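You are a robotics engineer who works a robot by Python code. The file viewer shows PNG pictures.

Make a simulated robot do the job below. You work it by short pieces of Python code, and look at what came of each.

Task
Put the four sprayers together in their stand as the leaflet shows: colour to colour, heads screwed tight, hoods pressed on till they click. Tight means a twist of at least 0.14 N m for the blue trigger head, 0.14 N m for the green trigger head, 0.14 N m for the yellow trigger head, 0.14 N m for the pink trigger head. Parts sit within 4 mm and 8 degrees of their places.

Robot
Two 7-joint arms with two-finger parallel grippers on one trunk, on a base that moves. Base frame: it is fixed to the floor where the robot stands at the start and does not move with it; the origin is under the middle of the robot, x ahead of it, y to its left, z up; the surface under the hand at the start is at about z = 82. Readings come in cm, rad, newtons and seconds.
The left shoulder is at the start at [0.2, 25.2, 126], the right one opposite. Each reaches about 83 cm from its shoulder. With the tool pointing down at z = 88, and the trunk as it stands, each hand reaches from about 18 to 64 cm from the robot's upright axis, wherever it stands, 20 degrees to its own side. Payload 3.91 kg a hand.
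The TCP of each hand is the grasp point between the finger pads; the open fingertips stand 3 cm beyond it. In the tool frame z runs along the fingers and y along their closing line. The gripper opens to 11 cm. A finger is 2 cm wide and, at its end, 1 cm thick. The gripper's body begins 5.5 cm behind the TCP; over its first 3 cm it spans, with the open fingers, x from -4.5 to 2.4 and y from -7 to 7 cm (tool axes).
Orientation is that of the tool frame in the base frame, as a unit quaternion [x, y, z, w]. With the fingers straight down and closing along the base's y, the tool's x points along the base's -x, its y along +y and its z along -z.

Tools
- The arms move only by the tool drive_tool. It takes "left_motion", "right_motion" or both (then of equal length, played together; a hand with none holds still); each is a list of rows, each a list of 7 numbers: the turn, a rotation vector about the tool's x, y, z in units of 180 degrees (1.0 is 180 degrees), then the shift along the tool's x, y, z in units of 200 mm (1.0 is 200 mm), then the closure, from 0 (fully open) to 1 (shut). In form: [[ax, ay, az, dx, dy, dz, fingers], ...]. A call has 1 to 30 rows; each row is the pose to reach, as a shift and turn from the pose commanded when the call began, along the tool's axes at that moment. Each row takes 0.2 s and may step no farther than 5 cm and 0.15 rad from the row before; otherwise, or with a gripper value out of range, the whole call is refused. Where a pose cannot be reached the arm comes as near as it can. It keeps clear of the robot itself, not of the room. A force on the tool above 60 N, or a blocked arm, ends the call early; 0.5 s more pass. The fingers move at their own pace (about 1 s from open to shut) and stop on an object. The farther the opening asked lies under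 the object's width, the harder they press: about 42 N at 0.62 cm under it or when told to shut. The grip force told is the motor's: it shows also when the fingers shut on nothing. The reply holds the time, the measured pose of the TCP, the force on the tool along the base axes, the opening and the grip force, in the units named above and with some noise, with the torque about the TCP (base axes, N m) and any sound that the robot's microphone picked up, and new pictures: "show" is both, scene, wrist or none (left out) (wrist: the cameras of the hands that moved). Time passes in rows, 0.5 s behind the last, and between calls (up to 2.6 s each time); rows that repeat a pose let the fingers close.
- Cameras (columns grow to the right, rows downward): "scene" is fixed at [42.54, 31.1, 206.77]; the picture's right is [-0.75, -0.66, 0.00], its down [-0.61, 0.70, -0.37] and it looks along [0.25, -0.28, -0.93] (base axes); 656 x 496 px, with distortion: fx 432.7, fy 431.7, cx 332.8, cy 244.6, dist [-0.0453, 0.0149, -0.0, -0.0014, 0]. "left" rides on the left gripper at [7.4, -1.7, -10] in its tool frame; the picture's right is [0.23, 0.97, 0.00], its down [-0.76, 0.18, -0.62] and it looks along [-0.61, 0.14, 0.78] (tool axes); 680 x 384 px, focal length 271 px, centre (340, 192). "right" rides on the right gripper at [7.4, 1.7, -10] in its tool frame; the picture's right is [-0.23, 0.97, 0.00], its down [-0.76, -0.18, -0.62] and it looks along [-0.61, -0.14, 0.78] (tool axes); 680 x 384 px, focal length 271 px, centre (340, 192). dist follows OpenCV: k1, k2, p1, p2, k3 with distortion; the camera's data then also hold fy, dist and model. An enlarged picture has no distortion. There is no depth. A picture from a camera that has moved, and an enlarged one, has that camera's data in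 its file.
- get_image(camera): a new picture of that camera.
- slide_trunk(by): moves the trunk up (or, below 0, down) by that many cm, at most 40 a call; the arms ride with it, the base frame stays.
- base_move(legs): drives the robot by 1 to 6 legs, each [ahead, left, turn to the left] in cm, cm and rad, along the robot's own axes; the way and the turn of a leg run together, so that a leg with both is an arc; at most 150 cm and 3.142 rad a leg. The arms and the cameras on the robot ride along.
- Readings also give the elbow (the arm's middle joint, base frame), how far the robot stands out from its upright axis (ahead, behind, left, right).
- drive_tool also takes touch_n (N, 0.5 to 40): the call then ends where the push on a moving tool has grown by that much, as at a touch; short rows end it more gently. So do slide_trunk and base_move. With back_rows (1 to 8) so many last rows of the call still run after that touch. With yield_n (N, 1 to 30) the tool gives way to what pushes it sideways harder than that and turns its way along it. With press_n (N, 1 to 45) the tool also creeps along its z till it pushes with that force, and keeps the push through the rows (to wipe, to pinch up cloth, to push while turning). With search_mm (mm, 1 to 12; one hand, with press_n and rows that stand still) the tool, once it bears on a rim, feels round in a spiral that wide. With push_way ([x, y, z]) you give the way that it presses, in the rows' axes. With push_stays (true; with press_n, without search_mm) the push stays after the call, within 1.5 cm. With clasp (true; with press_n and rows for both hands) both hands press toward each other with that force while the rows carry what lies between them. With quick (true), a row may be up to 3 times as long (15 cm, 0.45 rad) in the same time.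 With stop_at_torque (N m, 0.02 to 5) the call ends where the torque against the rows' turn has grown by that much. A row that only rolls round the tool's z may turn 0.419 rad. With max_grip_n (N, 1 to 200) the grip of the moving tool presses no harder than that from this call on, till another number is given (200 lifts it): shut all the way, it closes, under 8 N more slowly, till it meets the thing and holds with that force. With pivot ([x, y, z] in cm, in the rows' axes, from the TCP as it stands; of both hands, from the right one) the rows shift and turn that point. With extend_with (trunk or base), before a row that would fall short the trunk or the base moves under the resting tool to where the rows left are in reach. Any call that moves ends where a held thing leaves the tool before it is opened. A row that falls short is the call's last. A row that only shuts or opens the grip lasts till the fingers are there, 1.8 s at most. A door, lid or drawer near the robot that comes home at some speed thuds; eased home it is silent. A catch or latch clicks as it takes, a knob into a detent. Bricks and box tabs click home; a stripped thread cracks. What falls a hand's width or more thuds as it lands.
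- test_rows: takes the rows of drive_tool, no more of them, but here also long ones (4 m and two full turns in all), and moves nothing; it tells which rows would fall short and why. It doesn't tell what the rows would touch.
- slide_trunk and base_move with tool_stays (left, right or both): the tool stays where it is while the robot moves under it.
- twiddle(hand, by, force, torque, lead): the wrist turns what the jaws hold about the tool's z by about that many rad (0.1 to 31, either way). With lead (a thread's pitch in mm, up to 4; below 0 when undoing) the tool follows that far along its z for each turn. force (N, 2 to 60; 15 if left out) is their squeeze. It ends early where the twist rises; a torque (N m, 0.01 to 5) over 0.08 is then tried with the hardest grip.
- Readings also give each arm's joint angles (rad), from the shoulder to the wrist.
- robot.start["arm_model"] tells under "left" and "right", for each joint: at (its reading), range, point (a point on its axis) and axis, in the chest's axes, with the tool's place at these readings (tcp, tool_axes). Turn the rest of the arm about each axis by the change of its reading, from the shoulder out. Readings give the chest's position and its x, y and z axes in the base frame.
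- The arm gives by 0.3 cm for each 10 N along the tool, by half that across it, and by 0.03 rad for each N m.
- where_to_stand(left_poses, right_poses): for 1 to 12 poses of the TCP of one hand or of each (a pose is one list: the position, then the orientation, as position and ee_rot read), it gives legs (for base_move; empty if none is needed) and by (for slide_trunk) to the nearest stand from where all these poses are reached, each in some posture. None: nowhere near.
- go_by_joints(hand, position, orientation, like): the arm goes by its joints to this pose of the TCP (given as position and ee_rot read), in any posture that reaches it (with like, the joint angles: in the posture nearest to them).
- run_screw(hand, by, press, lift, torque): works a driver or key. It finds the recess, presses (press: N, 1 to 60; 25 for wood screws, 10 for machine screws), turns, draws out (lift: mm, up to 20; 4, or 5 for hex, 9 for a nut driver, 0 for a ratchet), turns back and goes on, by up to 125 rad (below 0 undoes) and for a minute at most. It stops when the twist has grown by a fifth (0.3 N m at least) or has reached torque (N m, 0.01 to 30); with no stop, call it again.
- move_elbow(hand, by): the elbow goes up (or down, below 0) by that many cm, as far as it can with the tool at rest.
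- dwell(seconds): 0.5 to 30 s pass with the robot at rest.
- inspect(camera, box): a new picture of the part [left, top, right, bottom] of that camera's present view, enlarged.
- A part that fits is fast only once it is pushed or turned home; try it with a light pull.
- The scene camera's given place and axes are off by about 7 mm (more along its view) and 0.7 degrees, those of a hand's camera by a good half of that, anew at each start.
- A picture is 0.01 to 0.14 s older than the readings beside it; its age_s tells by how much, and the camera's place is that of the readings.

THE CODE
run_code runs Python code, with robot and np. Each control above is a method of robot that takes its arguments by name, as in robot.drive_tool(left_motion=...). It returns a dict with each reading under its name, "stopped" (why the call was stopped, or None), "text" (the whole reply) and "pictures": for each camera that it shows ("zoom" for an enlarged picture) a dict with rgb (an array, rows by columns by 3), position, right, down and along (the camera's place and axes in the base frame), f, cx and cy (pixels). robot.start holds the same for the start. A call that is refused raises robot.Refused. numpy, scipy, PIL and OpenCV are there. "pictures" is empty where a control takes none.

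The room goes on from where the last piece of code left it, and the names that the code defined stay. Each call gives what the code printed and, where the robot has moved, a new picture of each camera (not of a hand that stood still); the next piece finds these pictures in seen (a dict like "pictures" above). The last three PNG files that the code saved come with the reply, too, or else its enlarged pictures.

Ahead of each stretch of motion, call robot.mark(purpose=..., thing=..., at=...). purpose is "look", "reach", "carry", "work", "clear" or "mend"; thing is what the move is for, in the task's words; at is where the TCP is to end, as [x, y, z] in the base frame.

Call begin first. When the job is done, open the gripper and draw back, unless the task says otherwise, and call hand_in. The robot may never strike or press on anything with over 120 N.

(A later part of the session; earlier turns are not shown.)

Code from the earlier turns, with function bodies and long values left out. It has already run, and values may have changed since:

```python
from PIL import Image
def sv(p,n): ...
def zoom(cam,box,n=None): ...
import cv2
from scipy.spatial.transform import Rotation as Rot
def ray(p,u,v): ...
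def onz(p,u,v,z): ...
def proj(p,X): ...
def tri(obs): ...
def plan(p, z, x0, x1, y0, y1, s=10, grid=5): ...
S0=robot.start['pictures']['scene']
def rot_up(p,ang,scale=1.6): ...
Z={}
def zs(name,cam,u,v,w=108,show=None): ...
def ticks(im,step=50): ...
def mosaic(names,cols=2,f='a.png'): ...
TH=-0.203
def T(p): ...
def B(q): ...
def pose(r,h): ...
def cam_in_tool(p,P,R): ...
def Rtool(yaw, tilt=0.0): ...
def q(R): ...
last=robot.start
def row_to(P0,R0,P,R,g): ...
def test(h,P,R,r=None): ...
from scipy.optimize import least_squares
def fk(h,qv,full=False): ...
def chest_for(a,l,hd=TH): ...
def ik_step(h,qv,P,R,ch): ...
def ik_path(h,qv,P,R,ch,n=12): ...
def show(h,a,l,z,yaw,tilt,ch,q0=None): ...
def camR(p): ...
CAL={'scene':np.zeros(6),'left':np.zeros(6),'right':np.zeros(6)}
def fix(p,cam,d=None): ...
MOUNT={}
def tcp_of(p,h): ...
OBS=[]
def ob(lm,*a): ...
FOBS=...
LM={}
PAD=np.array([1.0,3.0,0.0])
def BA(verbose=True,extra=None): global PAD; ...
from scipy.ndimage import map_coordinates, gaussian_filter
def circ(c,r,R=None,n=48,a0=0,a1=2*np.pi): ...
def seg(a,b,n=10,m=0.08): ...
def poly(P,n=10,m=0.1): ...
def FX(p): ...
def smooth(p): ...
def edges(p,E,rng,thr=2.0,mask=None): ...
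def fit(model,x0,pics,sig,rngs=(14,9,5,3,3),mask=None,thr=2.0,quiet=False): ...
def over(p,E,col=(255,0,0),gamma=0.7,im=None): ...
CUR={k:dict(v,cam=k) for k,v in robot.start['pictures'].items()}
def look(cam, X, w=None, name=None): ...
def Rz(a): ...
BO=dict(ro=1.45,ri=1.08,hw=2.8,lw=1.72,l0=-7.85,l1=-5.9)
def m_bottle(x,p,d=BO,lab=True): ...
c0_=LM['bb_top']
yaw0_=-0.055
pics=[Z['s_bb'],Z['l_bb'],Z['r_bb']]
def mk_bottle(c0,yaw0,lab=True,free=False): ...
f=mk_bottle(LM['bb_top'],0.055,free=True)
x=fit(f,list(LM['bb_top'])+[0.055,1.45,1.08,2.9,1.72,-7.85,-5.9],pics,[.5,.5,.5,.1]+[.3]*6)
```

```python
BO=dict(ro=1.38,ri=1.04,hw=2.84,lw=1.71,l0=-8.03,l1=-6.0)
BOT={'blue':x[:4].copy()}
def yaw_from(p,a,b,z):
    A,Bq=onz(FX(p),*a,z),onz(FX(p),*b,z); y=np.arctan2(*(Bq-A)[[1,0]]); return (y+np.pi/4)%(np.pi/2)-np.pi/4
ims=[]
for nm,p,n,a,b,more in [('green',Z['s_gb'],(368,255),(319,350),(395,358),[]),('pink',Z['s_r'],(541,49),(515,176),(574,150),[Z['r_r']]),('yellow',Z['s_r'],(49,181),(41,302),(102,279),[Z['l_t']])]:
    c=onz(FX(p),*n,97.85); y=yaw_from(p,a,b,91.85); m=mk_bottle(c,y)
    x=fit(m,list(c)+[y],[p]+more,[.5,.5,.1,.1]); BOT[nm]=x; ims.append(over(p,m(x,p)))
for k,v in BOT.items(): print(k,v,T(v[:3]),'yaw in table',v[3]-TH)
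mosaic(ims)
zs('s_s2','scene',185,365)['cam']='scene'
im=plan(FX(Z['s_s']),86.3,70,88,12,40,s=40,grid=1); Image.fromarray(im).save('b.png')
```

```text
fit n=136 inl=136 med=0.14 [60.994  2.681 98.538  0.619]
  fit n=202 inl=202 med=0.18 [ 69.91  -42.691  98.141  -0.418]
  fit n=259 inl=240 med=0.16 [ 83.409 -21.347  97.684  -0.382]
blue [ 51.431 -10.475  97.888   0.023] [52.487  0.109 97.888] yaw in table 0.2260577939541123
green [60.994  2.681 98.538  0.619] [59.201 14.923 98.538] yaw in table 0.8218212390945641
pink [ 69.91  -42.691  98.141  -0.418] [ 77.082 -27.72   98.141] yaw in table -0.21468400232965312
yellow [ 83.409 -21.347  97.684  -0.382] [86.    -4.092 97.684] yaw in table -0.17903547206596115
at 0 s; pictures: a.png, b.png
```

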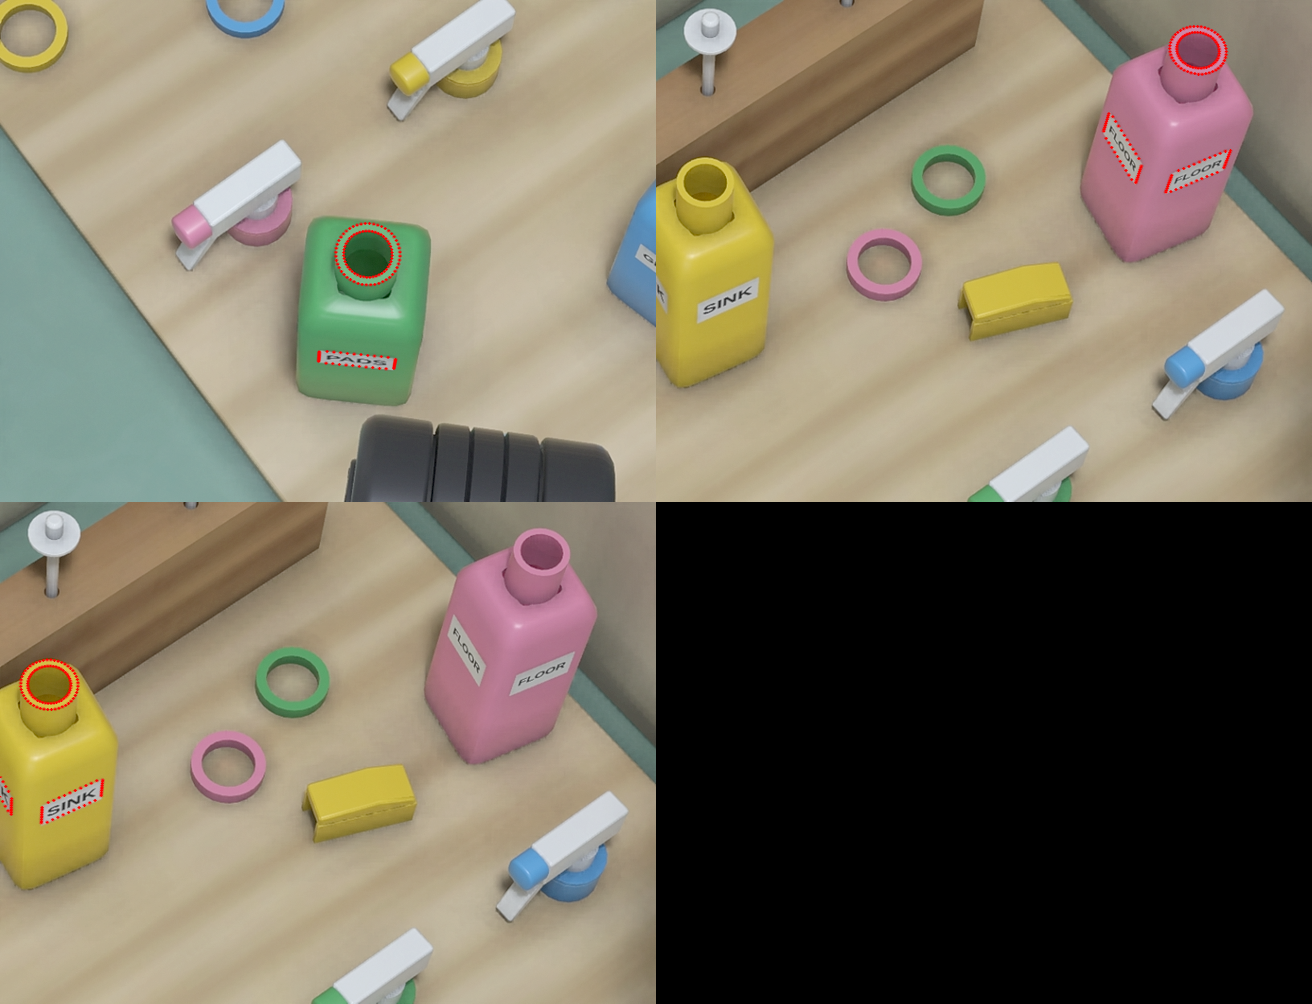

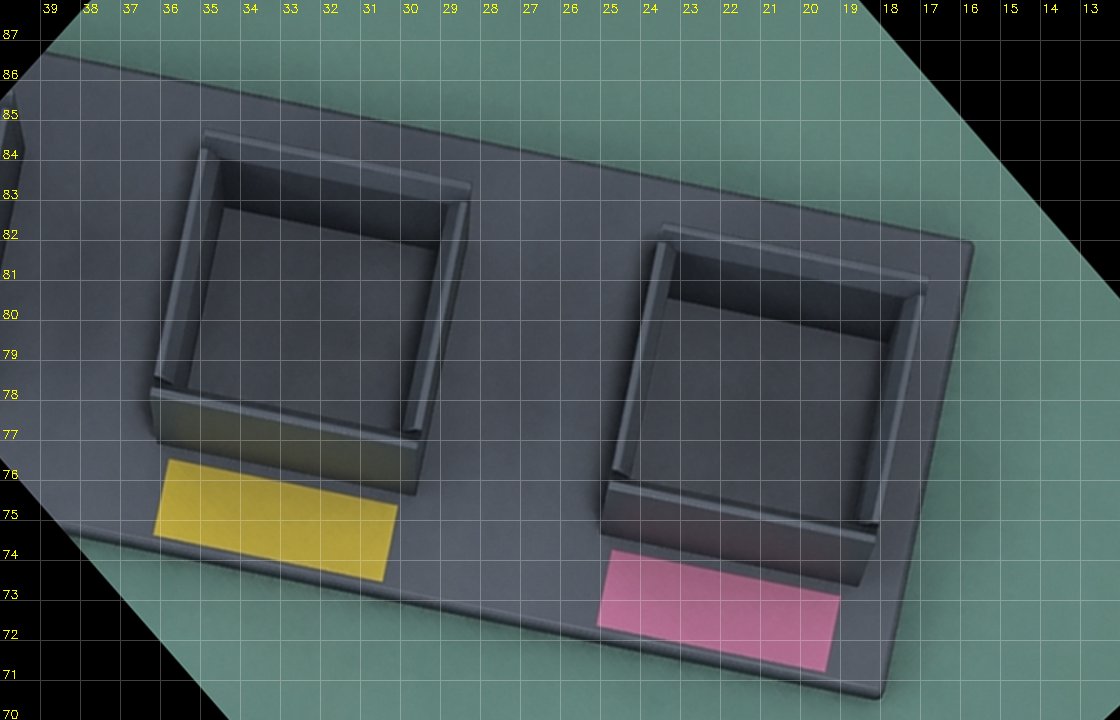

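```python
BOT['green'][:3]=onz(FX(Z['s_gb']),*proj(FX(Z['s_gb']),BOT['green'][:3])[0],97.85)
POCK={c:B([72.5,36.17+11.66*i,82.4]) for i,c in enumerate(['pink','yellow','green','blue'])}
LOG=[]; GR={'left':0.0,'right':0.0}; TC={}
def upd(r,say=True):
    global last
    last=r
    for h in ('left','right'):
        p=dict(robot.get_image(camera=h)['pictures'][h],cam=h); CUR[h]=p; TC[h]=tcp_of(p,h)
        LOG.append((h,pose(r,h),np.array(p['position']),camR(p)))
    if say:
        print('t=%.1f'%r['time'],'stopped:',r['stopped'],'| base',T(r['robot x, y, heading'][:2]+[0])[:2].round(1),round(r['robot x, y, heading'][2]-TH,3))
        for h in ('left','right'):
            P,R=TC[h]; print(' ',h,T(P).round(2),'yaw/tilt %.3f %.3f'%yt(R),'w',r[h+'_width'],'g',r[h+'_grip_force'],'F',r[h+'_wrist_force'],'M',r[h+'_wrist_torque'],'q',np.round(r[h+'_joint angles'],2),'elb',T(r[h+'_elbow']).round(0))
        known=('time','left_','right_','trunk travel','robot x','stands out','chest')
        for ln in r['text'].split('\n'):
            if not ln.startswith(known): print('  >>',ln)
    return r
def yt(R):
    y=R[:,1]; yaw=np.arctan2(-y[0],y[1]); z=Rz(-yaw)@R[:,2]
    return ((yaw-TH+np.pi)%(2*np.pi)-np.pi, np.arctan2(z[0],-z[2]))
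def RT(yaw,tilt=0): return Rtool(TH+yaw,tilt)
def mark(purpose,thing,at): robot.mark(purpose=purpose,thing=thing,at=[round(float(v),1) for v in at])
def leg_to(a,l,hd=0):
    x,y,th=last['robot x, y, heading']; d=(Rz(-th)@(B([a,l,0])-[x,y,0]))[:2]; t=TH+hd-th
    V=np.eye(2) if abs(t)<1e-6 else np.array([[np.sin(t),np.cos(t)-1],[1-np.cos(t),np.sin(t)]])/t
    v=np.linalg.solve(V,d); return [round(float(v[0]),2),round(float(v[1]),2),round(float(t),4)]
def walk(a,l,hd=0): return upd(robot.base_move(legs=[leg_to(a,l,hd)]))
def dense(h,wps,blend=4.0):
    P0,R0=TC[h]; Ps=[P0]+[np.array(w[0],float) for w in wps]; Rs=[R0]+[w[1] for w in wps]
    n=40; out=[]; K=len(wps)
    for k in range(K):
        rv=Rot.from_matrix(Rs[k].T@Rs[k+1]).as_rotvec()
        for s in np.linspace(0,1,n,endpoint=False): out.append([Ps[k]+(Ps[k+1]-Ps[k])*s,Rs[k]@Rot.from_rotvec(rv*s).as_matrix(),k])
    out.append([Ps[-1],Rs[-1],K-1])
    for k in range(1,K):
        La,Lb=np.linalg.norm(Ps[k]-Ps[k-1]),np.linalg.norm(Ps[k+1]-Ps[k])
        if min(La,Lb)<1e-3: continue
        ia=int(n*min(0.45,blend/La)); ib=int(n*min(0.45,blend/Lb))
        if ia<1 or ib<1: continue
        A_,C_=out[k*n-ia][0].copy(),out[k*n+ib][0].copy()
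        for j in range(-ia,ib+1):
            s=0.5+0.5*(j/ia if j<0 else j/ib); out[k*n+j][0]=(1-s)**2*A_+2*s*(1-s)*Ps[k]+s*s*C_
    return out
def rows_for(h,wps,v=4.2,w=0.135,n=None,g=None,blend=4.0,g_at=0.0,ease=True):
    D=dense(h,wps,blend); P0,R0=TC[h]
    c=np.r_[0,np.cumsum([max(np.linalg.norm(b[0]-a[0])/v,Rot.from_matrix(a[1].T@b[1]).magnitude()/w,1e-6) for a,b in zip(D,D[1:])])]
    N=max(int(np.ceil(c[-1]+(2 if ease else 0))),2) if n is None else n
    sp=np.ones(N)
    if ease and N>=4: sp[0]=sp[-1]=0.3; sp[1]=sp[-2]=0.7
    S=np.cumsum(sp)/sp.sum()*c[-1]; rows=[]; g0=GR[h]; g=g0 if g is None else g
    for i,s in enumerate(S):
        k=min(np.searchsorted(c,s),len(c)-1); k=max(k,1); f=(s-c[k-1])/(c[k]-c[k-1]); a,b=D[k-1],D[k]
        P=a[0]+(b[0]-a[0])*f; R=a[1]@Rot.from_rotvec(Rot.from_matrix(a[1].T@b[1]).as_rotvec()*f).as_matrix()
        rows.append([float(x) for x in row_to(P0,R0,P,R,g if (i+1)/N>g_at else g0)])
    return rows
def G(width): return float(np.clip(1-width/11.0,0,1))
def plan_rows(spec):
    rows={h:rows_for(h,**s) for h,s in spec.items()}; N=max(len(r) for r in rows.values())
    return {h+'_motion':(rows[h] if len(rows[h])==N else rows_for(h,n=N,**spec[h])) for h in spec}
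def go(left=None,right=None,dry=False,**kw):
    spec={h:s for h,s in (('left',left),('right',right)) if s}; m=plan_rows(spec)
    t=robot.test_rows(**m)['text']
    if dry or 'every row is in reach' not in t:
        print('rows',len(next(iter(m.values()))),t)
        if dry: return
        raise Exception('not in reach')
    r=robot.drive_tool(**m,**kw)
    for h in spec: GR[h]=m[h+'_motion'][-1][6]
    return upd(r)
def grip(h,g,**kw):
    GR[h]=g; return upd(robot.drive_tool(**{h+'_motion':[[0,0,0,0,0,0,g]]},**kw))
upd(robot.start,False)
print(leg_to(23.5,10))
mark('reach','green bottle',BOT['green'][:3]+[0,0,-4.5])
walk(23.5,10); print(last['stands out'],last['chest position'])
```

```text
[24.53, 7.54, -0.202]
t=6.3 stopped: stopped in leg 1: the robot was blocked (the scanner: something stands in the base's way); the commanded pose is now the measured one | base [19.2  8.8] 0.035
  left [ 65.97  27.17 115.4 ] yaw/tilt 0.036 0.001 w 11.01 g 0.0 F [0.2, -0.8, -0.3] M [-0.01, 0.03, -0.02] q [ 2.08  0.58 -1.87  1.64 -1.25  1.47 -2.15] elb [ 46.  51. 136.]
  right [ 71.36 -21.21 107.72] yaw/tilt 0.036 -0.000 w 11.02 g 0.0 F [0.3, 0.8, -0.4] M [0.03, -0.01, 0.01] q [ 2.29 -0.29  2.56  1.5  -2.35 -0.98 -0.66] elb [ 49.  -7. 142.]
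  >> stops so far: 1
  >> stopped in leg 1: the robot was blocked (the scanner: something stands in the base's way); the commanded pose is now the measured one
[56.1, 28.0, 48.4, 38.9] [19.31, 4.84, 126.18]
at 6 s; pictures: scene, right, left
```

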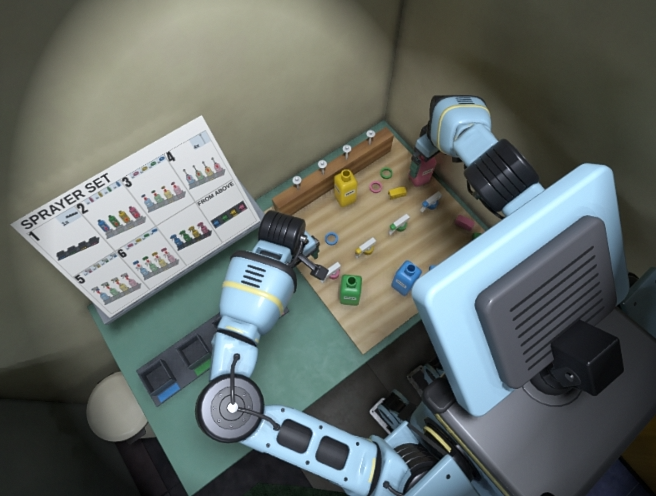

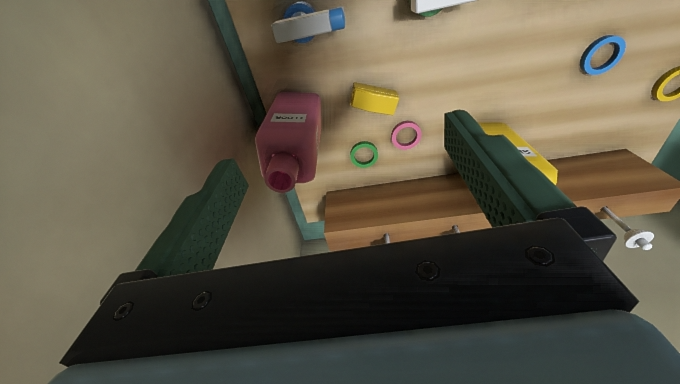

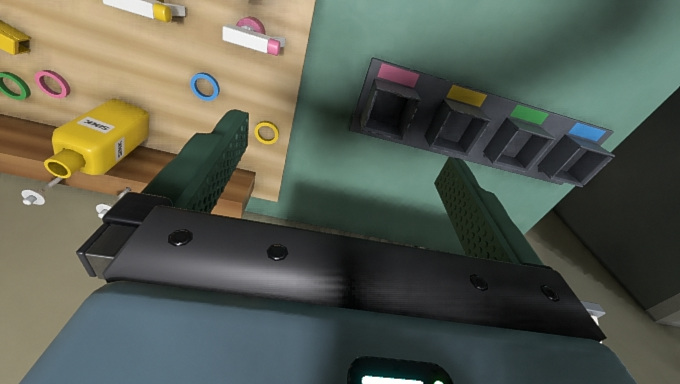

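```python
RG=dict(ro=1.85,ri=1.45,h=0.7)
def m_ring(x,p): return np.vstack([circ(x[:3],RG['ro']),circ(x[:3],RG['ri'])])
def m_ringf(x,p): return np.vstack([circ(x[:3],x[3]),circ(x[:3],x[4])])
LM['yring']=onz(FX(S0|{'cam':'scene'}),295.3,243.5,83.55); LM['bring']=onz(FX(S0|{'cam':'scene'}),331.5,238,83.55)
ims=[]; RP={}
for n,cams in [('gring',['right','left']),('pring',['right','left']),('bring',['right','left','scene']),('yring',['right','left','scene'])]:
    RP[n]=[look(c,LM[n],None if c=='scene' else 113) for c in cams]
RP['gring']+=[Z['s_r'],Z['l_r'],Z['r_r']];RP['pring']+=[Z['s_r'],Z['l_r'],Z['r_r']]
for n in RP:
    for p in RP[n][:2]: ims.append(over(p,m_ring(LM[n],p)))
mosaic(ims)
```

```text
at 6 s; pictures: a.png
```

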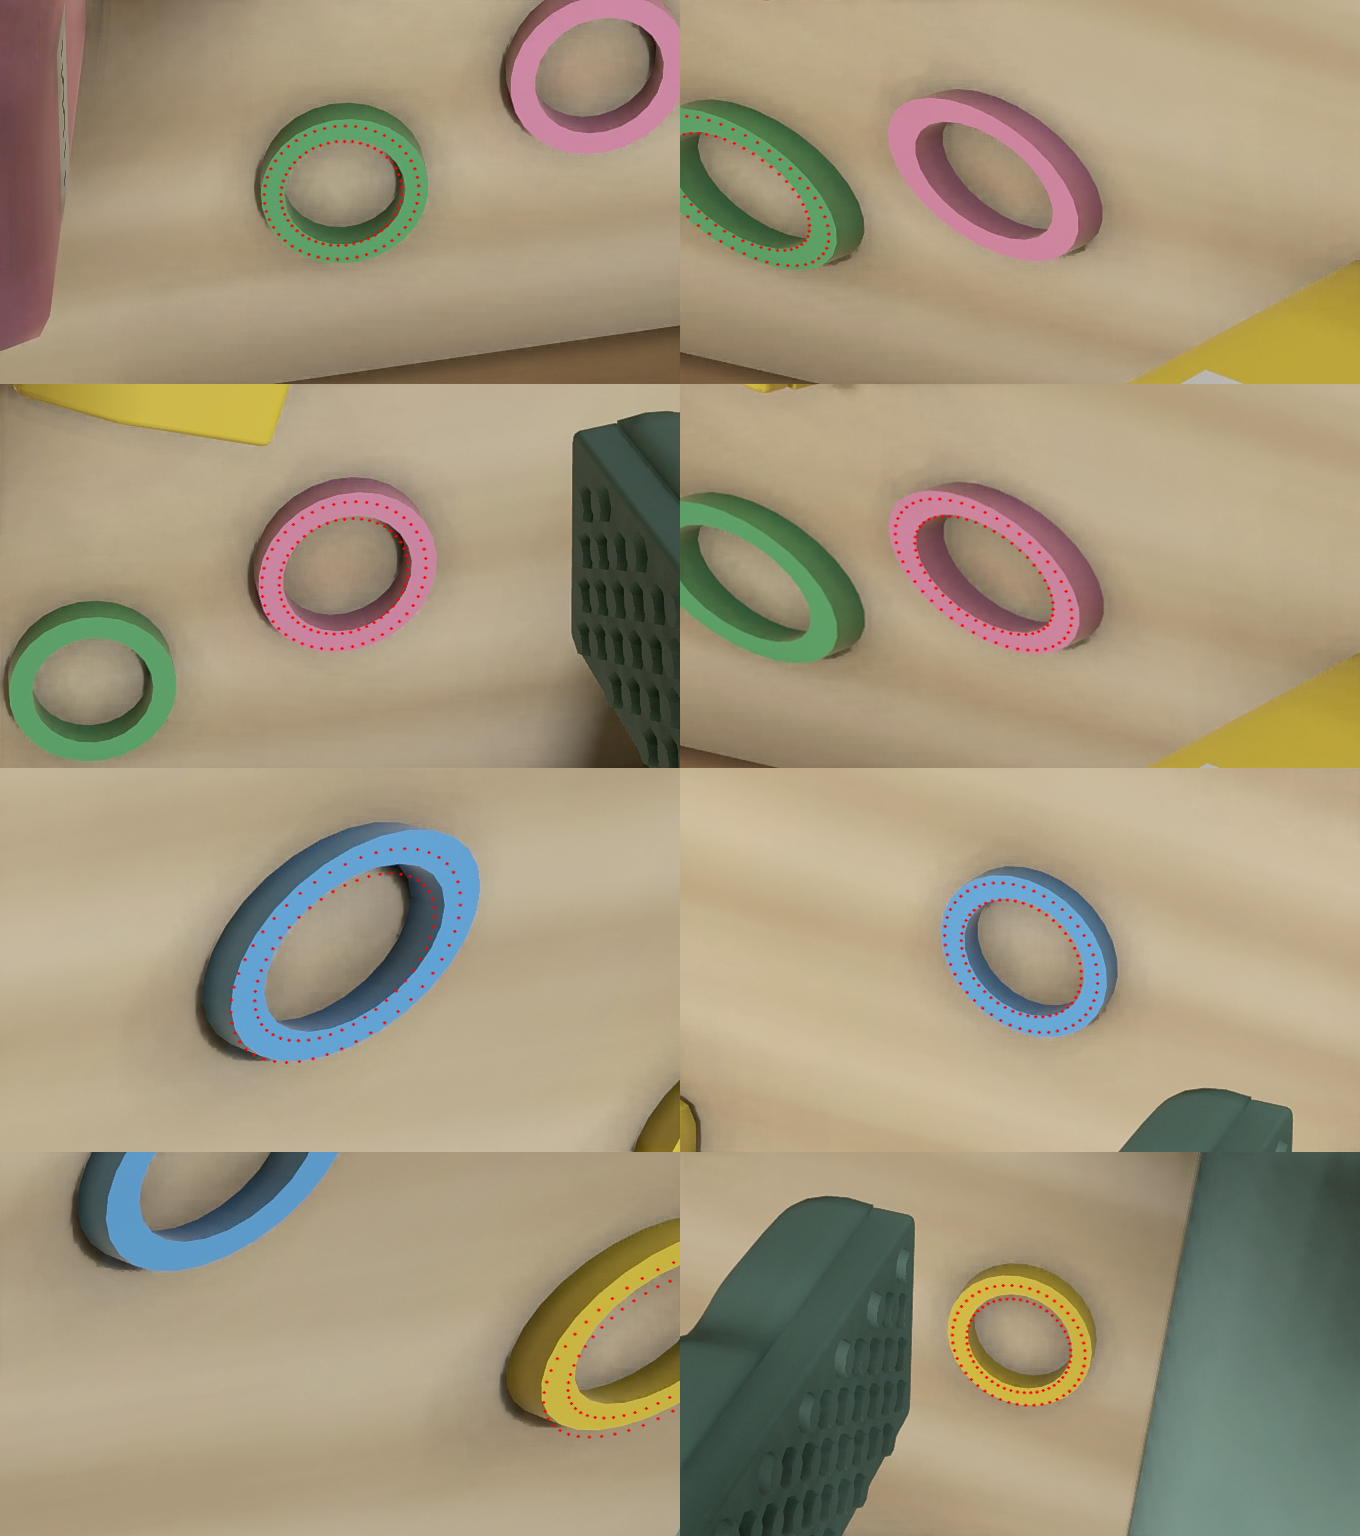

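```python
x=fit(m_ringf,list(LM['gring'])+[2.0,1.47],[RP['gring'][0],Z['s_r'],Z['r_r']],[.3]*5)
RG=dict(ro=2.0,ri=1.47,h=0.8)
def meas(p,lm,model,X0=None,sig=0.6,add=True,rngs=(14,9,5,3,3),mask=None):
    # place of a known shape in one picture, at its present depth
    X0=np.array(LM[lm] if X0 is None else X0); c=FX(p); d=X0-c['position']; d/=np.linalg.norm(d)
    e1=np.cross(d,[0.3,0.2,1.]); e1/=np.linalg.norm(e1); e2=np.cross(d,e1)
    y=fit(lambda y,p:model(X0+y[0]*e1+y[1]*e2+y[2]*d,p),[0,0,0],[p],[1,1,0.05],rngs=rngs,quiet=True,mask=mask)
    X=X0+y[0]*e1+y[1]*e2+y[2]*d; Q,N,ok=edges(p,model(X,p),3,mask=mask); r=np.abs(np.sum((proj(c,model(X,p)[:,:3])-Q)*N,1))
    good=np.mean(ok&(r<1.0)); u,v=proj(c,X)[0]
    print('   ',lm,p['cam'],'shift',y.round(2),'good %.2f'%good)
    if add and good>0.55: p['sig']=1.0; OBS.append((lm,p,u,v))
    return X
OBS[:]=[o for o in OBS if o[0] not in ('gring','pring','bb_top','yb_top','t3h') and not o[0].startswith(('bh','gh','lab'))]
for n in RP:
    for p in RP[n]: meas(p,n,m_ring,rngs=(22,14,9,5,3,3))
def m_label(x,p): return poly([np.array(x[:3])+B([a*0.93,l*3.0,0]) for a,l in [(-1,-1),(-1,1),(1,1),(1,-1)]],14)
COL=['pink','yellow','green','blue']
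for i,c in enumerate(COL):
    LM['L'+c]=B([67.76,36.17+11.66*i,82.4])
    ps=[look('left',LM['L'+c],113),Z['s_s'] if i<2 else Z['s_s2']]+([Z['l_s']] if i<3 else [])
    for p in ps: meas(p,'L'+c,m_label)
def m_neck(x,p): return np.vstack([circ(x[:3],1.38),circ(x[:3],1.04)])
for c,ps in [('blue',[Z['s_bb'],Z['l_bb']]),('yellow',[Z['s_r'],Z['l_t'],look('left',BOT['yellow'][:3],113)]),('pink',[Z['s_r'],look('right',BOT['pink'][:3],113)])]:
    LM['N0'+c]=BOT[c][:3].copy()
    for p in ps: meas(p,'N0'+c,m_neck,rngs=(22,14,9,5,3,3))
e,f=BA()
for k in sorted(set(o[0] for o in OBS)): print(k,T(LM[k]))
mosaic([look('right',B([93,6,96]),113),look('left',B([93,-2,96]),113),look('left',POCK['pink']+[0,0,3],113),look('left',POCK['green']+[0,0,3],113)])
```

```text
fit n=251 inl=151 med=0.56 [ 79.614 -37.1    82.409   2.063   1.491]
    gring right shift [-0.13  0.11 -2.8 ] good 0.35
    gring left shift [-0.    0.04  0.82] good 0.71
    gring scene shift [-0.19  0.33  0.  ] good 0.65
    gring left shift [0.08 0.03 0.74] good 0.96
    gring right shift [-0.12  0.54  0.02] good 0.47
    pring right shift [-0.1   0.    0.17] good 0.74
    pring left shift [0.01 0.05 0.48] good 0.88
    pring scene shift [ 0.06 -0.02  0.01] good 1.00
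    pring left shift [0.07 0.05 0.67] good 1.00
    pring right shift [-0.    0.01  0.42] good 1.00
    bring right shift [-0.18 -0.01  0.37] good 0.61
    bring left shift [-0.06  0.05  0.12] good 0.72
    bring scene shift [-0.25  0.24  0.  ] good 0.45
    yring right shift [-0.26  0.12  0.  ] good 0.42
    yring left shift [-0.03  0.13  0.21] good 0.99
    yring scene shift [ 0.54  0.59 -0.  ] good 0.26
    Lpink left shift [-0.04  0.01 -0.24] good 0.75
    Lpink scene shift [ 0.04 -0.11 -0.01] good 0.75
    Lpink left shift [ 0.1   0.   -0.03] good 0.75
    Lyellow left shift [-0.06 -0.01 -0.37] good 0.77
    Lyellow scene shift [ 0.04 -0.1  -0.01] good 0.75
    Lyellow left shift [ 0.12  0.04 -0.02] good 0.75
    Lgreen left shift [-0.08 -0.04 -0.38] good 0.75
    Lgreen scene shift [ 0.02 -0.08 -0.01] good 0.75
    Lgreen left shift [-0.28  0.31 -0.01] good 0.73
    Lblue left shift [-0.09 -0.06 -0.65] good 0.75
    Lblue scene shift [ 0.02 -0.08 -0.02] good 0.75
    N0blue scene shift [ 0.02 -0.04 -0.  ] good 1.00
    N0blue left shift [-0.02 -0.02 -0.01] good 1.00
    N0yellow scene shift [ 0.   -0.01 -0.  ] good 0.99
    N0yellow left shift [-0. -0. -0.] good 1.00
    N0yellow left shift [ 0.02  0.02 -0.02] good 1.00
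    N0pink scene shift [-0.01 -0.01  0.  ] good 1.00
    N0pink right shift [-0.15  0.13  0.19] good 0.97
scene [0.39  0.584 0.449] [ 0.179 -0.232  0.156] sd [0.326 0.421 0.169] [0.186 0.15  0.068]
left [-0.624  0.11  -0.037] [-0.04   0.263 -0.26 ] sd [0.031 0.043 0.124] [0.095 0.088 0.069]
right [ 0.159 -0.154  0.617] [-0.329 -0.08   0.015] sd [0.055 0.05  0.121] [0.144 0.183 0.09 ]
pad [ 0.959  2.988 -0.021] rms 1.0765854042888325 1.2970577479327103
  big gring scene [ 0.296 -5.195]
  big Lgreen left [-2.887  4.843]
Lblue [67.68  71.197 82.58 ]
Lgreen [67.739 59.682 82.339]
Lpink [67.818 36.271 82.421]
Lyellow [67.779 47.927 82.443]
N0blue [52.538  0.342 97.918]
N0pink [ 77.347 -27.746  97.546]
N0yellow [85.984 -3.848 97.691]
bbl0 [53.473  3.552 92.058]
bbl1 [50.226  2.712 91.863]
bbl2 [50.241  2.722 89.915]
bbl3 [53.46   3.582 90.147]
bring [77.104  8.328 83.532]
gring [ 84.853 -20.02   83.505]
pring [ 83.025 -14.091  83.406]
t3f [93.13  -9.71  96.745]
yring [ 65.713  22.728 113.165]
Traceback (most recent call last):
  File "code24", line 28, in <module>
    mosaic([look('right',B([93,6,96]),113),look('left',B([93,-2,96]),113),look('left',POCK['pink']+[0,0,3],113),look('left',POCK['green']+[0,0,3],113)])
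    ~~~~~~^^^^^^^^^^^^^^^^^^^^^^^^^^^^^^^^^^^^^^^^^^^^^^^^^^^^^^^^^^^^^^^^^^^^^^^^^^^^^^^^^^^^^^^^^^^^^^^^^^^^^^^^^^^^^^^^^^^^^^^^^^^^^^^^^^^^^^^^^^^^^^
  File "code9", line 17, in mosaic
    h=max(i.shape[0] for i in ims); w=max(i.shape[1] for i in ims)
  File "code9", line 17, in <genexpr>
    h=max(i.shape[0] for i in ims); w=max(i.shape[1] for i in ims)
          ^^^^^^^
AttributeError: 'dict' object has no attribute 'shape'
at 6 s; pictures: 133_zoom.png, 135_zoom.png, 137_zoom.png
```

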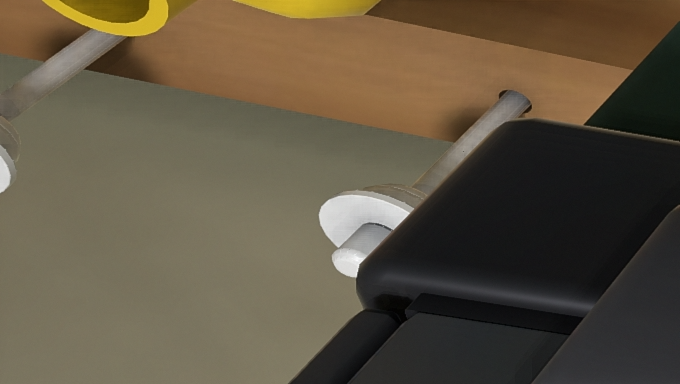

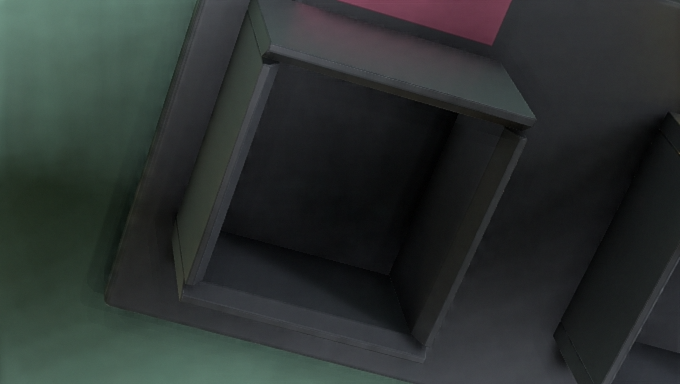

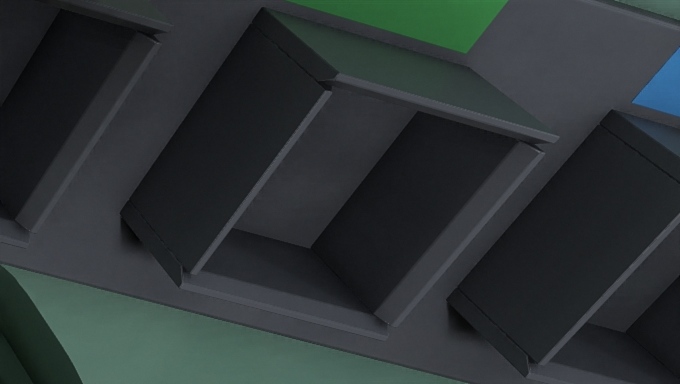

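```python
def fit(model,x0,pics,sig,rngs=(6,4,3,3),mask=None,thr=2.0,quiet=False,xs=None):
    x0=np.array(x0,float); x=x0.copy() if xs is None else np.array(xs,float); sig=np.array(sig,float)
    for rng in rngs:
        D=[edges(p,model(x,p),rng,thr,mask) for p in pics]; C=[FX(p) for p in pics]
        def res(y): return np.concatenate([(np.sum((proj(c,model(y,p)[:,:3])-Q)*N,1))[ok] for p,c,(Q,N,ok) in zip(pics,C,D)])
        r=res(x); st=np.minimum(sig,1)*1e-3
        J=np.stack([(res(x+np.eye(len(x))[i]*st[i])-r)/st[i] for i in range(len(x))],1); dx=np.zeros(len(x))
        for it in range(8):
            w=0.1/(1+((r+J@dx)/max(0.6,rng/4))**2)
            dx=np.linalg.solve((J.T*w)@J+np.diag(1/sig**2),-(J.T*w)@r-(x-x0)/sig**2)
        x=x+dx
    r=res(x); fit.good=(np.abs(r)<1).sum()/sum(len(d[2]) for d in D)
    if not quiet: print('  fit n=%d good=%.2f med=%.2f'%(len(r),fit.good,np.median(np.abs(r))),x)
    return x
def coarse(p,E,rng=40,cap=10.0,mask=None):
    c=FX(p); U=proj(c,E[:,:3]); t=proj(c,E[:,:3]+0.01*E[:,3:6])-U; t/=np.linalg.norm(t,axis=1)[:,None]+1e-12
    if '_g' not in p:
        im=smooth(p); p['_g']=[np.stack([gaussian_filter(im[...,k],1.0,order=o) for k in range(3)],-1) for o in ((0,1),(1,0))]
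    gx,gy=[np.pad(g,((2*rng+2,)*2,(2*rng+2,)*2,(0,0))) for g in p['_g']]; S=np.zeros((2*rng+1,2*rng+1)); H,W=p['rgb'].shape[:2]
    ok=np.ones(len(U),bool) if mask is None else mask(p,E,U)
    for (u,v),tt in zip(np.round(U[ok]).astype(int),t[ok]):
        if -rng<u<W+rng and -rng<v<H+rng:
            sl=(slice(v+rng+2,v+3*rng+3),slice(u+rng+2,u+3*rng+3))
            S+=np.minimum(np.linalg.norm(-tt[1]*gx[sl]+tt[0]*gy[sl],axis=-1),cap)**0.7
    j,i=np.unravel_index(np.argmax(S),S.shape); return np.array([i-rng,j-rng])
def shift3(p,X,duv,z=False):
    c=FX(p); u=proj(c,X)[0]+duv; o,d=ray(c,*u)
    return o+d*((X[2]-o[2])/d[2] if z else np.linalg.norm(X-o))
def meas(p,lm,model,X0=None,add=True,rng=40,mask=None,need=0.6):
    X00=np.array(LM[lm] if X0 is None else X0); X0=shift3(p,X00,coarse(p,model(X00,p),rng,mask=mask)); c=FX(p); d=X0-c['position']; d/=np.linalg.norm(d)
    e1=np.cross(d,[0.3,0.2,1.]); e1/=np.linalg.norm(e1); e2=np.cross(d,e1)
    y=fit(lambda y,p:model(X0+y[0]*e1+y[1]*e2+y[2]*d,p),[0,0,0],[p],[1,1,0.1],quiet=True,mask=mask)
    X=X0+y[0]*e1+y[1]*e2+y[2]*d; u,v=proj(c,X)[0]
    print('   ',lm,p['cam'],'moved',(X-X00).round(2),'good %.2f'%fit.good)
    if add and fit.good>need: p['sig']=1.0; OBS.append((lm,p,u,v))
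    return X
_m=mosaic
def mosaic(names,cols=2,f='a.png'): _m([n['rgb'] if isinstance(n,dict) else n for n in names],cols,f)
LP={c:[o[1] for o in OBS if o[0]=='L'+c] for c in COL}
OBS[:]=[o for o in OBS if not (o[0].endswith('ring') or o[0].startswith('L'))]
LM['yring']=B([82.5,17.9,83.5])
p=RP['pring'][0]; X=shift3(p,LM['pring'],coarse(p,m_ring(LM['pring'],p)))
x=fit(m_ringf,list(X)+[2.0,1.47],[p],[.3,.3,.02,.2,.2]); RG.update(ro=x[3],ri=x[4])
x=fit(lambda x,p:poly([np.array(x[:3])+B([a*x[3],l*x[4],0]) for a,l in [(-1,-1),(-1,1),(1,1),(1,-1)]],14),list(LM['Lyellow'])+[.93,3],[LP['yellow'][0]],[.3,.3,.02,.2,.2],rngs=(10,6,4,3)); LABD=x[3:]
def m_label(x,p): return poly([np.array(x[:3])+B([a*LABD[0],l*LABD[1],0]) for a,l in [(-1,-1),(-1,1),(1,1),(1,-1)]],14)
for n in RP:
    for p in RP[n]: meas(p,n,m_ring)
for c in COL:
    for p in LP[c]: meas(p,'L'+c,m_label,rng=20)
e,f=BA()
for k in sorted(set(o[0] for o in OBS)): print(k,T(LM[k]))
```

```text
fit n=96 good=1.00 med=0.14 [ 78.475 -30.526  83.411   2.008   1.446]
  fit n=56 good=1.00 med=0.06 [76.109 33.265 82.443  1.009  3.023]
    gring right moved [ 0.01 -0.2   0.  ] good 1.00
    gring left moved [ 0.02 -0.02  0.01] good 0.65
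    gring scene moved [ 0.04 -0.15  0.09] good 1.00
    gring left moved [-0.05 -0.06 -0.  ] good 0.98
    gring right moved [ 0.02 -0.27  0.06] good 0.99
    pring right moved [-0.    0.01  0.  ] good 1.00
    pring left moved [ 0.01 -0.01 -0.03] good 1.00
    pring scene moved [-0.   -0.03  0.01] good 1.00
    pring left moved [-0.02 -0.02 -0.01] good 1.00
    pring right moved [ 0.06 -0.07  0.05] good 1.00
    bring right moved [ 0.01  0.02 -0.03] good 0.98
    bring left moved [ 0.03 -0.02 -0.02] good 1.00
    bring scene moved [-0.01  0.04 -0.02] good 1.00
    yring right moved [-0.25  0.3   0.1 ] good 0.52
    yring left moved [-0.08  0.29 -0.13] good 1.00
    yring scene moved [-0.87 -1.76  0.15] good 0.29
    Lpink left moved [ 0.06 -0.02 -0.01] good 1.00
    Lpink scene moved [-0.02  0.06 -0.01] good 1.00
    Lpink left moved [-0.01 -0.02 -0.01] good 1.00
    Lyellow left moved [ 0.06 -0.02  0.01] good 1.00
    Lyellow scene moved [-0.04  0.04 -0.01] good 1.00
    Lyellow left moved [-0.01 -0.05 -0.03] good 1.00
    Lgreen left moved [ 0.09 -0.01  0.03] good 1.00
    Lgreen scene moved [-0.03 -0.05 -0.02] good 1.00
    Lgreen left moved [ 0.07 -0.1  -0.01] good 1.00
    Lblue left moved [ 0.07 -0.02  0.01] good 1.00
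    Lblue scene moved [-0.07  0.02 -0.03] good 1.00
code18:56: RuntimeWarning: invalid value encountered in sqrt
  sd=np.sqrt(np.diag(np.linalg.inv(s.jac.T@s.jac)))
scene [0.56  0.014 0.621] [-0.044 -0.303  0.209] sd [0.315 0.366 0.148] [0.162 0.142 0.063]
left [-0.599  0.109 -0.014] [-0.035  0.191 -0.333] sd [0.029 0.041 0.125] [0.081 0.081 0.062]
right [ 0.104 -0.163  0.638] [-0.364  0.11   0.063] sd [0.046 0.047 0.121] [0.122 0.15  0.082]
pad [ 0.958  2.988 -0.031] rms 0.3944621826056343 1.3621099648723893
Lblue [67.769 71.184 82.457]
Lgreen [67.821 59.562 82.366]
Lpink [67.919 36.251 82.27 ]
Lyellow [67.87  47.91  82.316]
N0blue [52.645  0.223 97.813]
N0pink [ 77.356 -27.712  97.547]
N0yellow [85.986 -3.844 97.755]
bbl0 [53.577  3.45  91.938]
bbl1 [50.324  2.597 91.727]
bbl2 [50.333  2.616 89.79 ]
bbl3 [53.557  3.487 90.036]
bring [77.077  8.339 83.671]
gring [ 84.939 -20.148  83.528]
pring [ 82.986 -14.038  83.552]
t3f [93.049 -9.659 96.87 ]
yring [77.894 19.373 91.404]
at 6 s; pictures: none, as the robot has not moved
```

```python
OBS[:]=[o for o in OBS if o[0]!='yring']; LM['yring']=shift3(RP['yring'][1],np.r_[LM['yring'][:2]*0+B([82.45,18.2,0])[:2],83.55],np.zeros(2),True)
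BOT['pink'][:2]=LM['N0pink'][:2]; BOT['pink'][2]=97.8
def bottle_grasp(c,yaw,tilt):
    R=Rtool(yaw,tilt); P=np.r_[BOT[c][:2],92.0]-1.3*R[:,2]
    return P,R
Pg,Rg=bottle_grasp('green',BOT['green'][3],0)
Pp,Rp=bottle_grasp('pink',BOT['pink'][3]-np.pi/2,0.3)
print(T(Pg),T(Pp),T(Pp-9.5*Rp[:,2]))
mark('reach','green bottle and pink bottle',Pg)
go(left=dict(wps=[(Pg+[0,0,9],Rg)],g=G(8.0)),right=dict(wps=[(Pp-9.5*Rp[:,2],Rp)],g=G(8.0)))
```

```text
[59.353 14.772 93.3  ] [ 77.437 -27.336  93.242] [ 78.036 -24.593 102.318]
t=10.1 stopped: None | base [19.2  8.8] 0.035
  left [ 59.32  14.88 102.32] yaw/tilt 0.822 0.001 w 8.0 g 0.0 F [-0.3, -0.4, -0.3] M [0.04, 0.0, 0.04] q [ 1.94  0.3  -2.01  1.78 -1.4   1.17 -0.95] elb [ 51.  42. 133.]
  right [ 77.93 -24.79 102.32] yaw/tilt -1.788 0.297 w 7.99 g 0.0 F [-0.9, 0.1, -0.2] M [-0.03, 0.01, 0.0] q [ 1.88 -0.33  2.19  1.03 -2.35 -1.13  1.39] elb [ 53.  -7. 130.]
  >> left joints allow a turn about the tool's z of: [1.92, -4.189]
  >> right joints allow a turn about the tool's z of: [1.047, -4.538]
  >> stops so far: 1
at 10 s; pictures: scene, right, left
```

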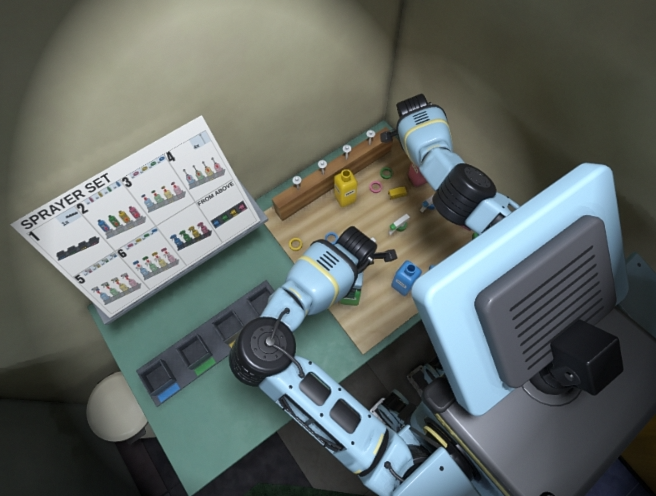

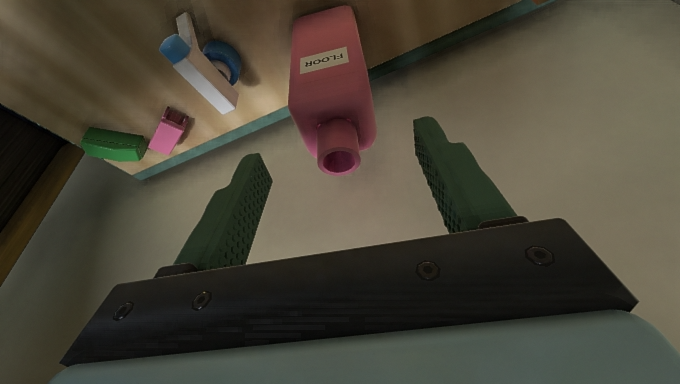

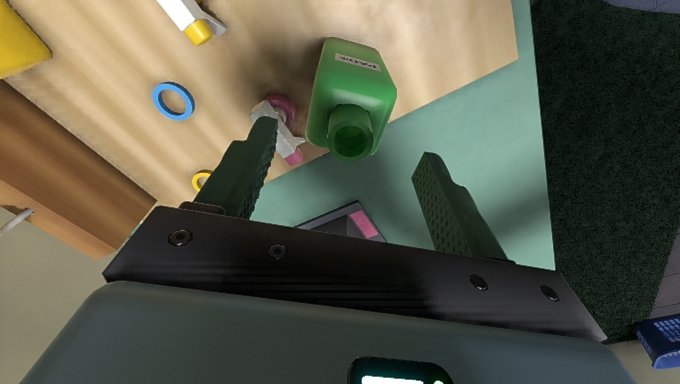

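```python
LM['N0green']=BOT['green'][:3].copy()
meas(Z['s_gb'],'N0green',m_neck)
pl=look('left',BOT['green'][:3],113); meas(pl,'N0green',m_neck,rng=60)
pr=look('right',BOT['pink'][:3],113); meas(pr,'N0pink',m_neck,rng=60)
pb=look('left',LM['bring'],113); meas(pb,'bring',m_ring)
def tips(h):
    P,R=TC[h]; hw=last[h+'_width']/2; out=[]
    for sy in (-1,1):
        p=look(h,P+R@np.array([0,sy*hw,3]),113); out.append(p)
        for sx in (1,-1): print(h,sy,sx,proj(FX(p),P+R@np.array([sx*PAD[0],sy*(hw+PAD[2]),PAD[1]]))[0].round(0))
    return out
tl=tips('left'); tr=tips('right')
mosaic([over(pl,m_neck(LM['N0green'],pl)),over(pr,m_neck(LM['N0pink'],pr))],f='a.png')
mosaic([over(p,np.zeros((0,6)),gamma=0.55) for p in tl+tr],f='b.png')
```

```text
N0green scene moved [ 0.09  0.09 -0.01] good 1.00
    N0green left moved [0.07 0.28 0.09] good 0.94
    N0pink right moved [-0.54 -0.17  0.41] good 0.99
    bring left moved [ 0.05  0.15 -0.07] good 1.00
left -1 1 [351.  91.]
left -1 -1 [331. 284.]
left 1 1 [382. 106.]
left 1 -1 [300. 272.]
right -1 1 [300. 105.]
right -1 -1 [382. 276.]
right 1 1 [329.  90.]
right 1 -1 [343. 291.]
at 10 s; pictures: a.png, b.png
```

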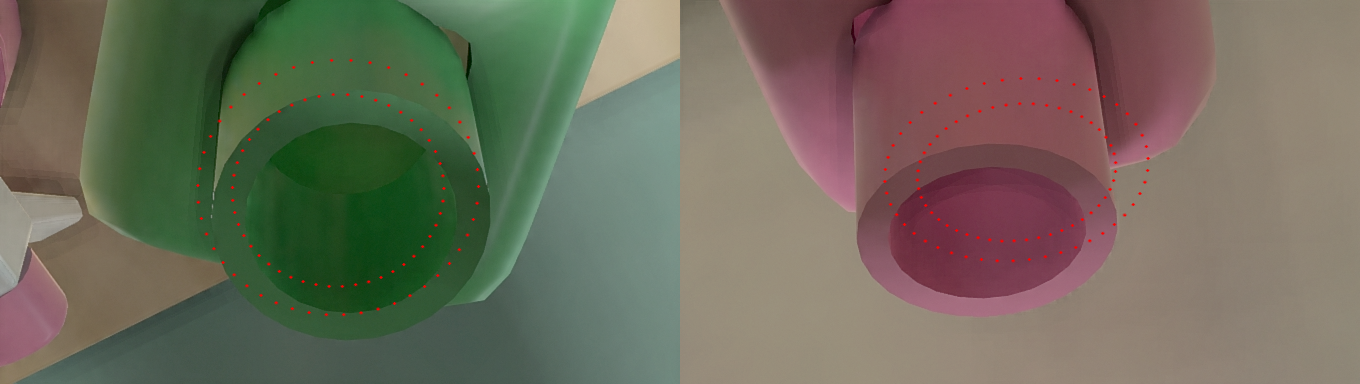

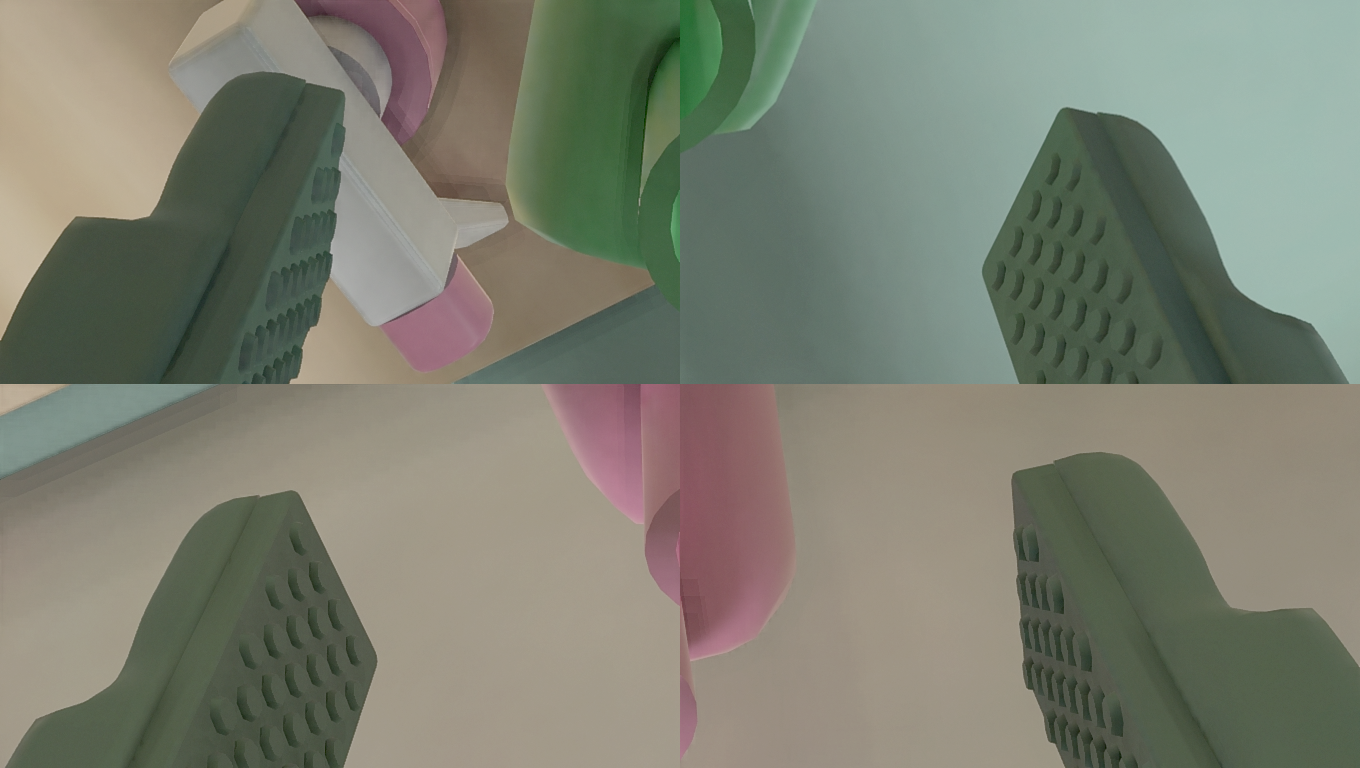

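```python
FOBS[:]=[o for o in FOBS if not (o[1]==-1 and ((o[0]['cam']=='left' and o[2]==-1) or (o[0]['cam']=='right' and o[2]==1)))]
FOBS+=[(tl[0],1,-1,4.0,345,92),(tl[1],1,1,4.0,382,107),(tl[1],-1,1,4.0,301,272),(tr[0],1,-1,4.0,297,106),(tr[0],-1,-1,4.0,378,276),(tr[1],1,1,4.0,331,89)]
GROUPS={'N0':lambda n:n.startswith('N0'),'ring':lambda n:n.endswith('ring'),'L':lambda n:n[0]=='L'}
def BA(verbose=True):
    global PAD
    cnt={}
    for o in OBS: cnt[o[0]]=cnt.get(o[0],0)+1
    O=[o for o in OBS if cnt[o[0]]>1]; names=sorted(set(o[0] for o in O)); idx={n:i for i,n in enumerate(names)}
    X0=[LM[n] if n in LM else tri([(FX(p),u,v) for m,p,u,v in O if m==n])[0] for n in names]
    x0=np.r_[CAL['scene'],CAL['left'],CAL['right'],PAD,np.ravel(X0)]
    ci=np.array([('scene','left','right').index(o[1]['cam']) for o in O]); li=np.array([idx[o[0]] for o in O])
    def pack(ps): return (np.array([p['position'] for p in ps],float),np.array([camR(p) for p in ps]),np.array([[p['f'],p['cx'],p['cy']] for p in ps],float))
    A=pack([o[1] for o in O]); UV=np.array([o[2:4] for o in O],float)
    F=pack([o[0] for o in FOBS]); fi=np.array([('scene','left','right').index(o[0]['cam']) for o in FOBS]); FUV=np.array([o[4:6] for o in FOBS],float)
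    FT=[tcp_of(o[0],o[0]['cam']) for o in FOBS]; FP=np.array([t[0] for t in FT]); FR=np.array([t[1] for t in FT]); FS=np.array([o[1:4] for o in FOBS],float)
    dist=np.linalg.norm(np.array(X0)[li]-A[0],axis=1)
    sg=np.hypot(np.array([o[1].get('sig',1.5) for o in O]),A[2][:,0]*0.025/dist)
    def pj(A,ci,X,x):
        c=x[:18].reshape(3,6); dR=Rot.from_rotvec(c[:,3:]).as_matrix()
        Y=np.einsum('nij,ni->nj',A[1],X-A[0])-c[ci,:3]; Y=np.einsum('nij,ni->nj',dR[ci],Y)
        return Y[:,:2]/Y[:,2:]*A[2][:,:1]+A[2][:,1:]
    gs=[[idx[n] for n in names if g(n)] for g in GROUPS.values()]
    def res(x,parts=False):
        pad=x[18:21]; X=x[21:].reshape(-1,3)
        r=[x[:3]/0.6,x[3:6]/0.009,x[6:9]/0.35,x[9:12]/0.005,x[12:15]/0.35,x[15:18]/0.005,(pad-[1,3,0.04])/[0.05,0.05,0.06]]
        r+=[(X[g,2]-X[g,2].mean())/0.02 for g in gs if len(g)>1]
        e=(pj(A,ci,X[li],x)-UV)/sg[:,None]
        f=(pj(F,fi,FP+np.einsum('nij,nj->ni',FR,np.c_[FS[:,0]*pad[0],FS[:,1]*(FS[:,2]+pad[2]),np.full(len(FS),pad[1])]),x)-FUV)/2.0
        if parts: return e,f,X
        return np.concatenate(r+[e.ravel(),f.ravel()])
    s=least_squares(res,x0,loss='soft_l1',f_scale=2,x_scale='jac')
    x=s.x; CAL.update(scene=x[:6],left=x[6:12],right=x[12:18]); PAD=x[18:21]
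    e,f,X=res(x,True); LM.update(dict(zip(names,X)))
    sd=np.sqrt(np.abs(np.diag(np.linalg.pinv(s.jac.T@s.jac))))
    if verbose:
        for i,k in enumerate(('scene','left','right')): print(k,CAL[k][:3],np.degrees(CAL[k][3:]),'sd',sd[6*i:6*i+3],np.degrees(sd[6*i+3:6*i+6]))
        print('pad',PAD,'rms',e.std().round(2),f.std().round(2))
        for (m,p,u,v),ee in zip(O,e):
            if np.abs(ee).max()>2.5: print('  big',m,p['cam'],ee)
    return e,f
e,f=BA()
for k in sorted(set(o[0] for o in OBS)): print(k,T(LM[k]))
for h in ('left','right'):
    d=np.array([L[1][1].T@(L[2]-L[1][0]) for L in LOG if L[0]==h]); print(h,d)
pl2=look('left',LM['N0green']-[0,0,4],230); pr2=look('right',LM['N0pink']-[0,0,4],250)
for c,p in (('green',pl2),('pink',pr2)):
    m=mk_bottle(LM['N0'+c],BOT[c][3]); x=fit(m,list(LM['N0'+c])+[BOT[c][3]],[p],[.1,.1,.03,.05]); BOT[c]=np.r_[LM['N0'+c],x[3]]; print(T(x[:3]))
```

```text
scene [0.726 0.117 0.259] [ 0.034 -0.304  0.182] sd [0.297 0.252 0.128] [0.115 0.136 0.061]
left [-0.583  0.173 -0.454] [-0.093  0.14  -0.433] sd [0.017 0.039 0.066] [0.072 0.044 0.05 ]
right [ 0.114 -0.142  0.19 ] [-0.598  0.104  0.081] sd [0.032 0.041 0.064] [0.089 0.106 0.053]
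pad [0.975 2.967 0.117] rms 0.63 0.69
  big N0pink right [-1.104  2.519]
Lblue [67.58  71.105 82.756]
Lgreen [67.63  59.44  82.752]
Lpink [67.727 36.134 82.752]
Lyellow [67.679 47.783 82.751]
N0blue [52.455  0.184 98.325]
N0green [59.252 14.862 98.329]
N0pink [ 77.005 -27.576  98.329]
N0yellow [85.741 -3.832 98.318]
bbl0 [53.387  3.403 92.472]
bbl1 [50.139  2.556 92.269]
bbl2 [50.149  2.575 90.343]
bbl3 [53.368  3.44  90.579]
bring [76.924  8.302 84.144]
gring [ 84.736 -20.123  84.13 ]
pring [ 82.792 -14.038  84.133]
t3f [92.802 -9.663 97.442]
left [[  7.36   -1.64  -10.045]
 [  7.315  -1.841 -10.07 ]
 [  7.304  -1.773  -9.977]]
right [[ 7.42   1.57  -9.89 ]
 [ 7.364  1.721 -9.785]
 [ 7.273  1.704 -9.898]]
  fit n=135 good=0.94 med=0.17 [61.044  2.614 98.328  0.612]
[59.263 14.867 98.328]
  fit n=124 good=0.76 med=0.25 [ 69.838 -42.599  98.323  -0.426]
[ 76.992 -27.644  98.323]
at 10 s; pictures: 158_zoom.png, 160_zoom.png
```

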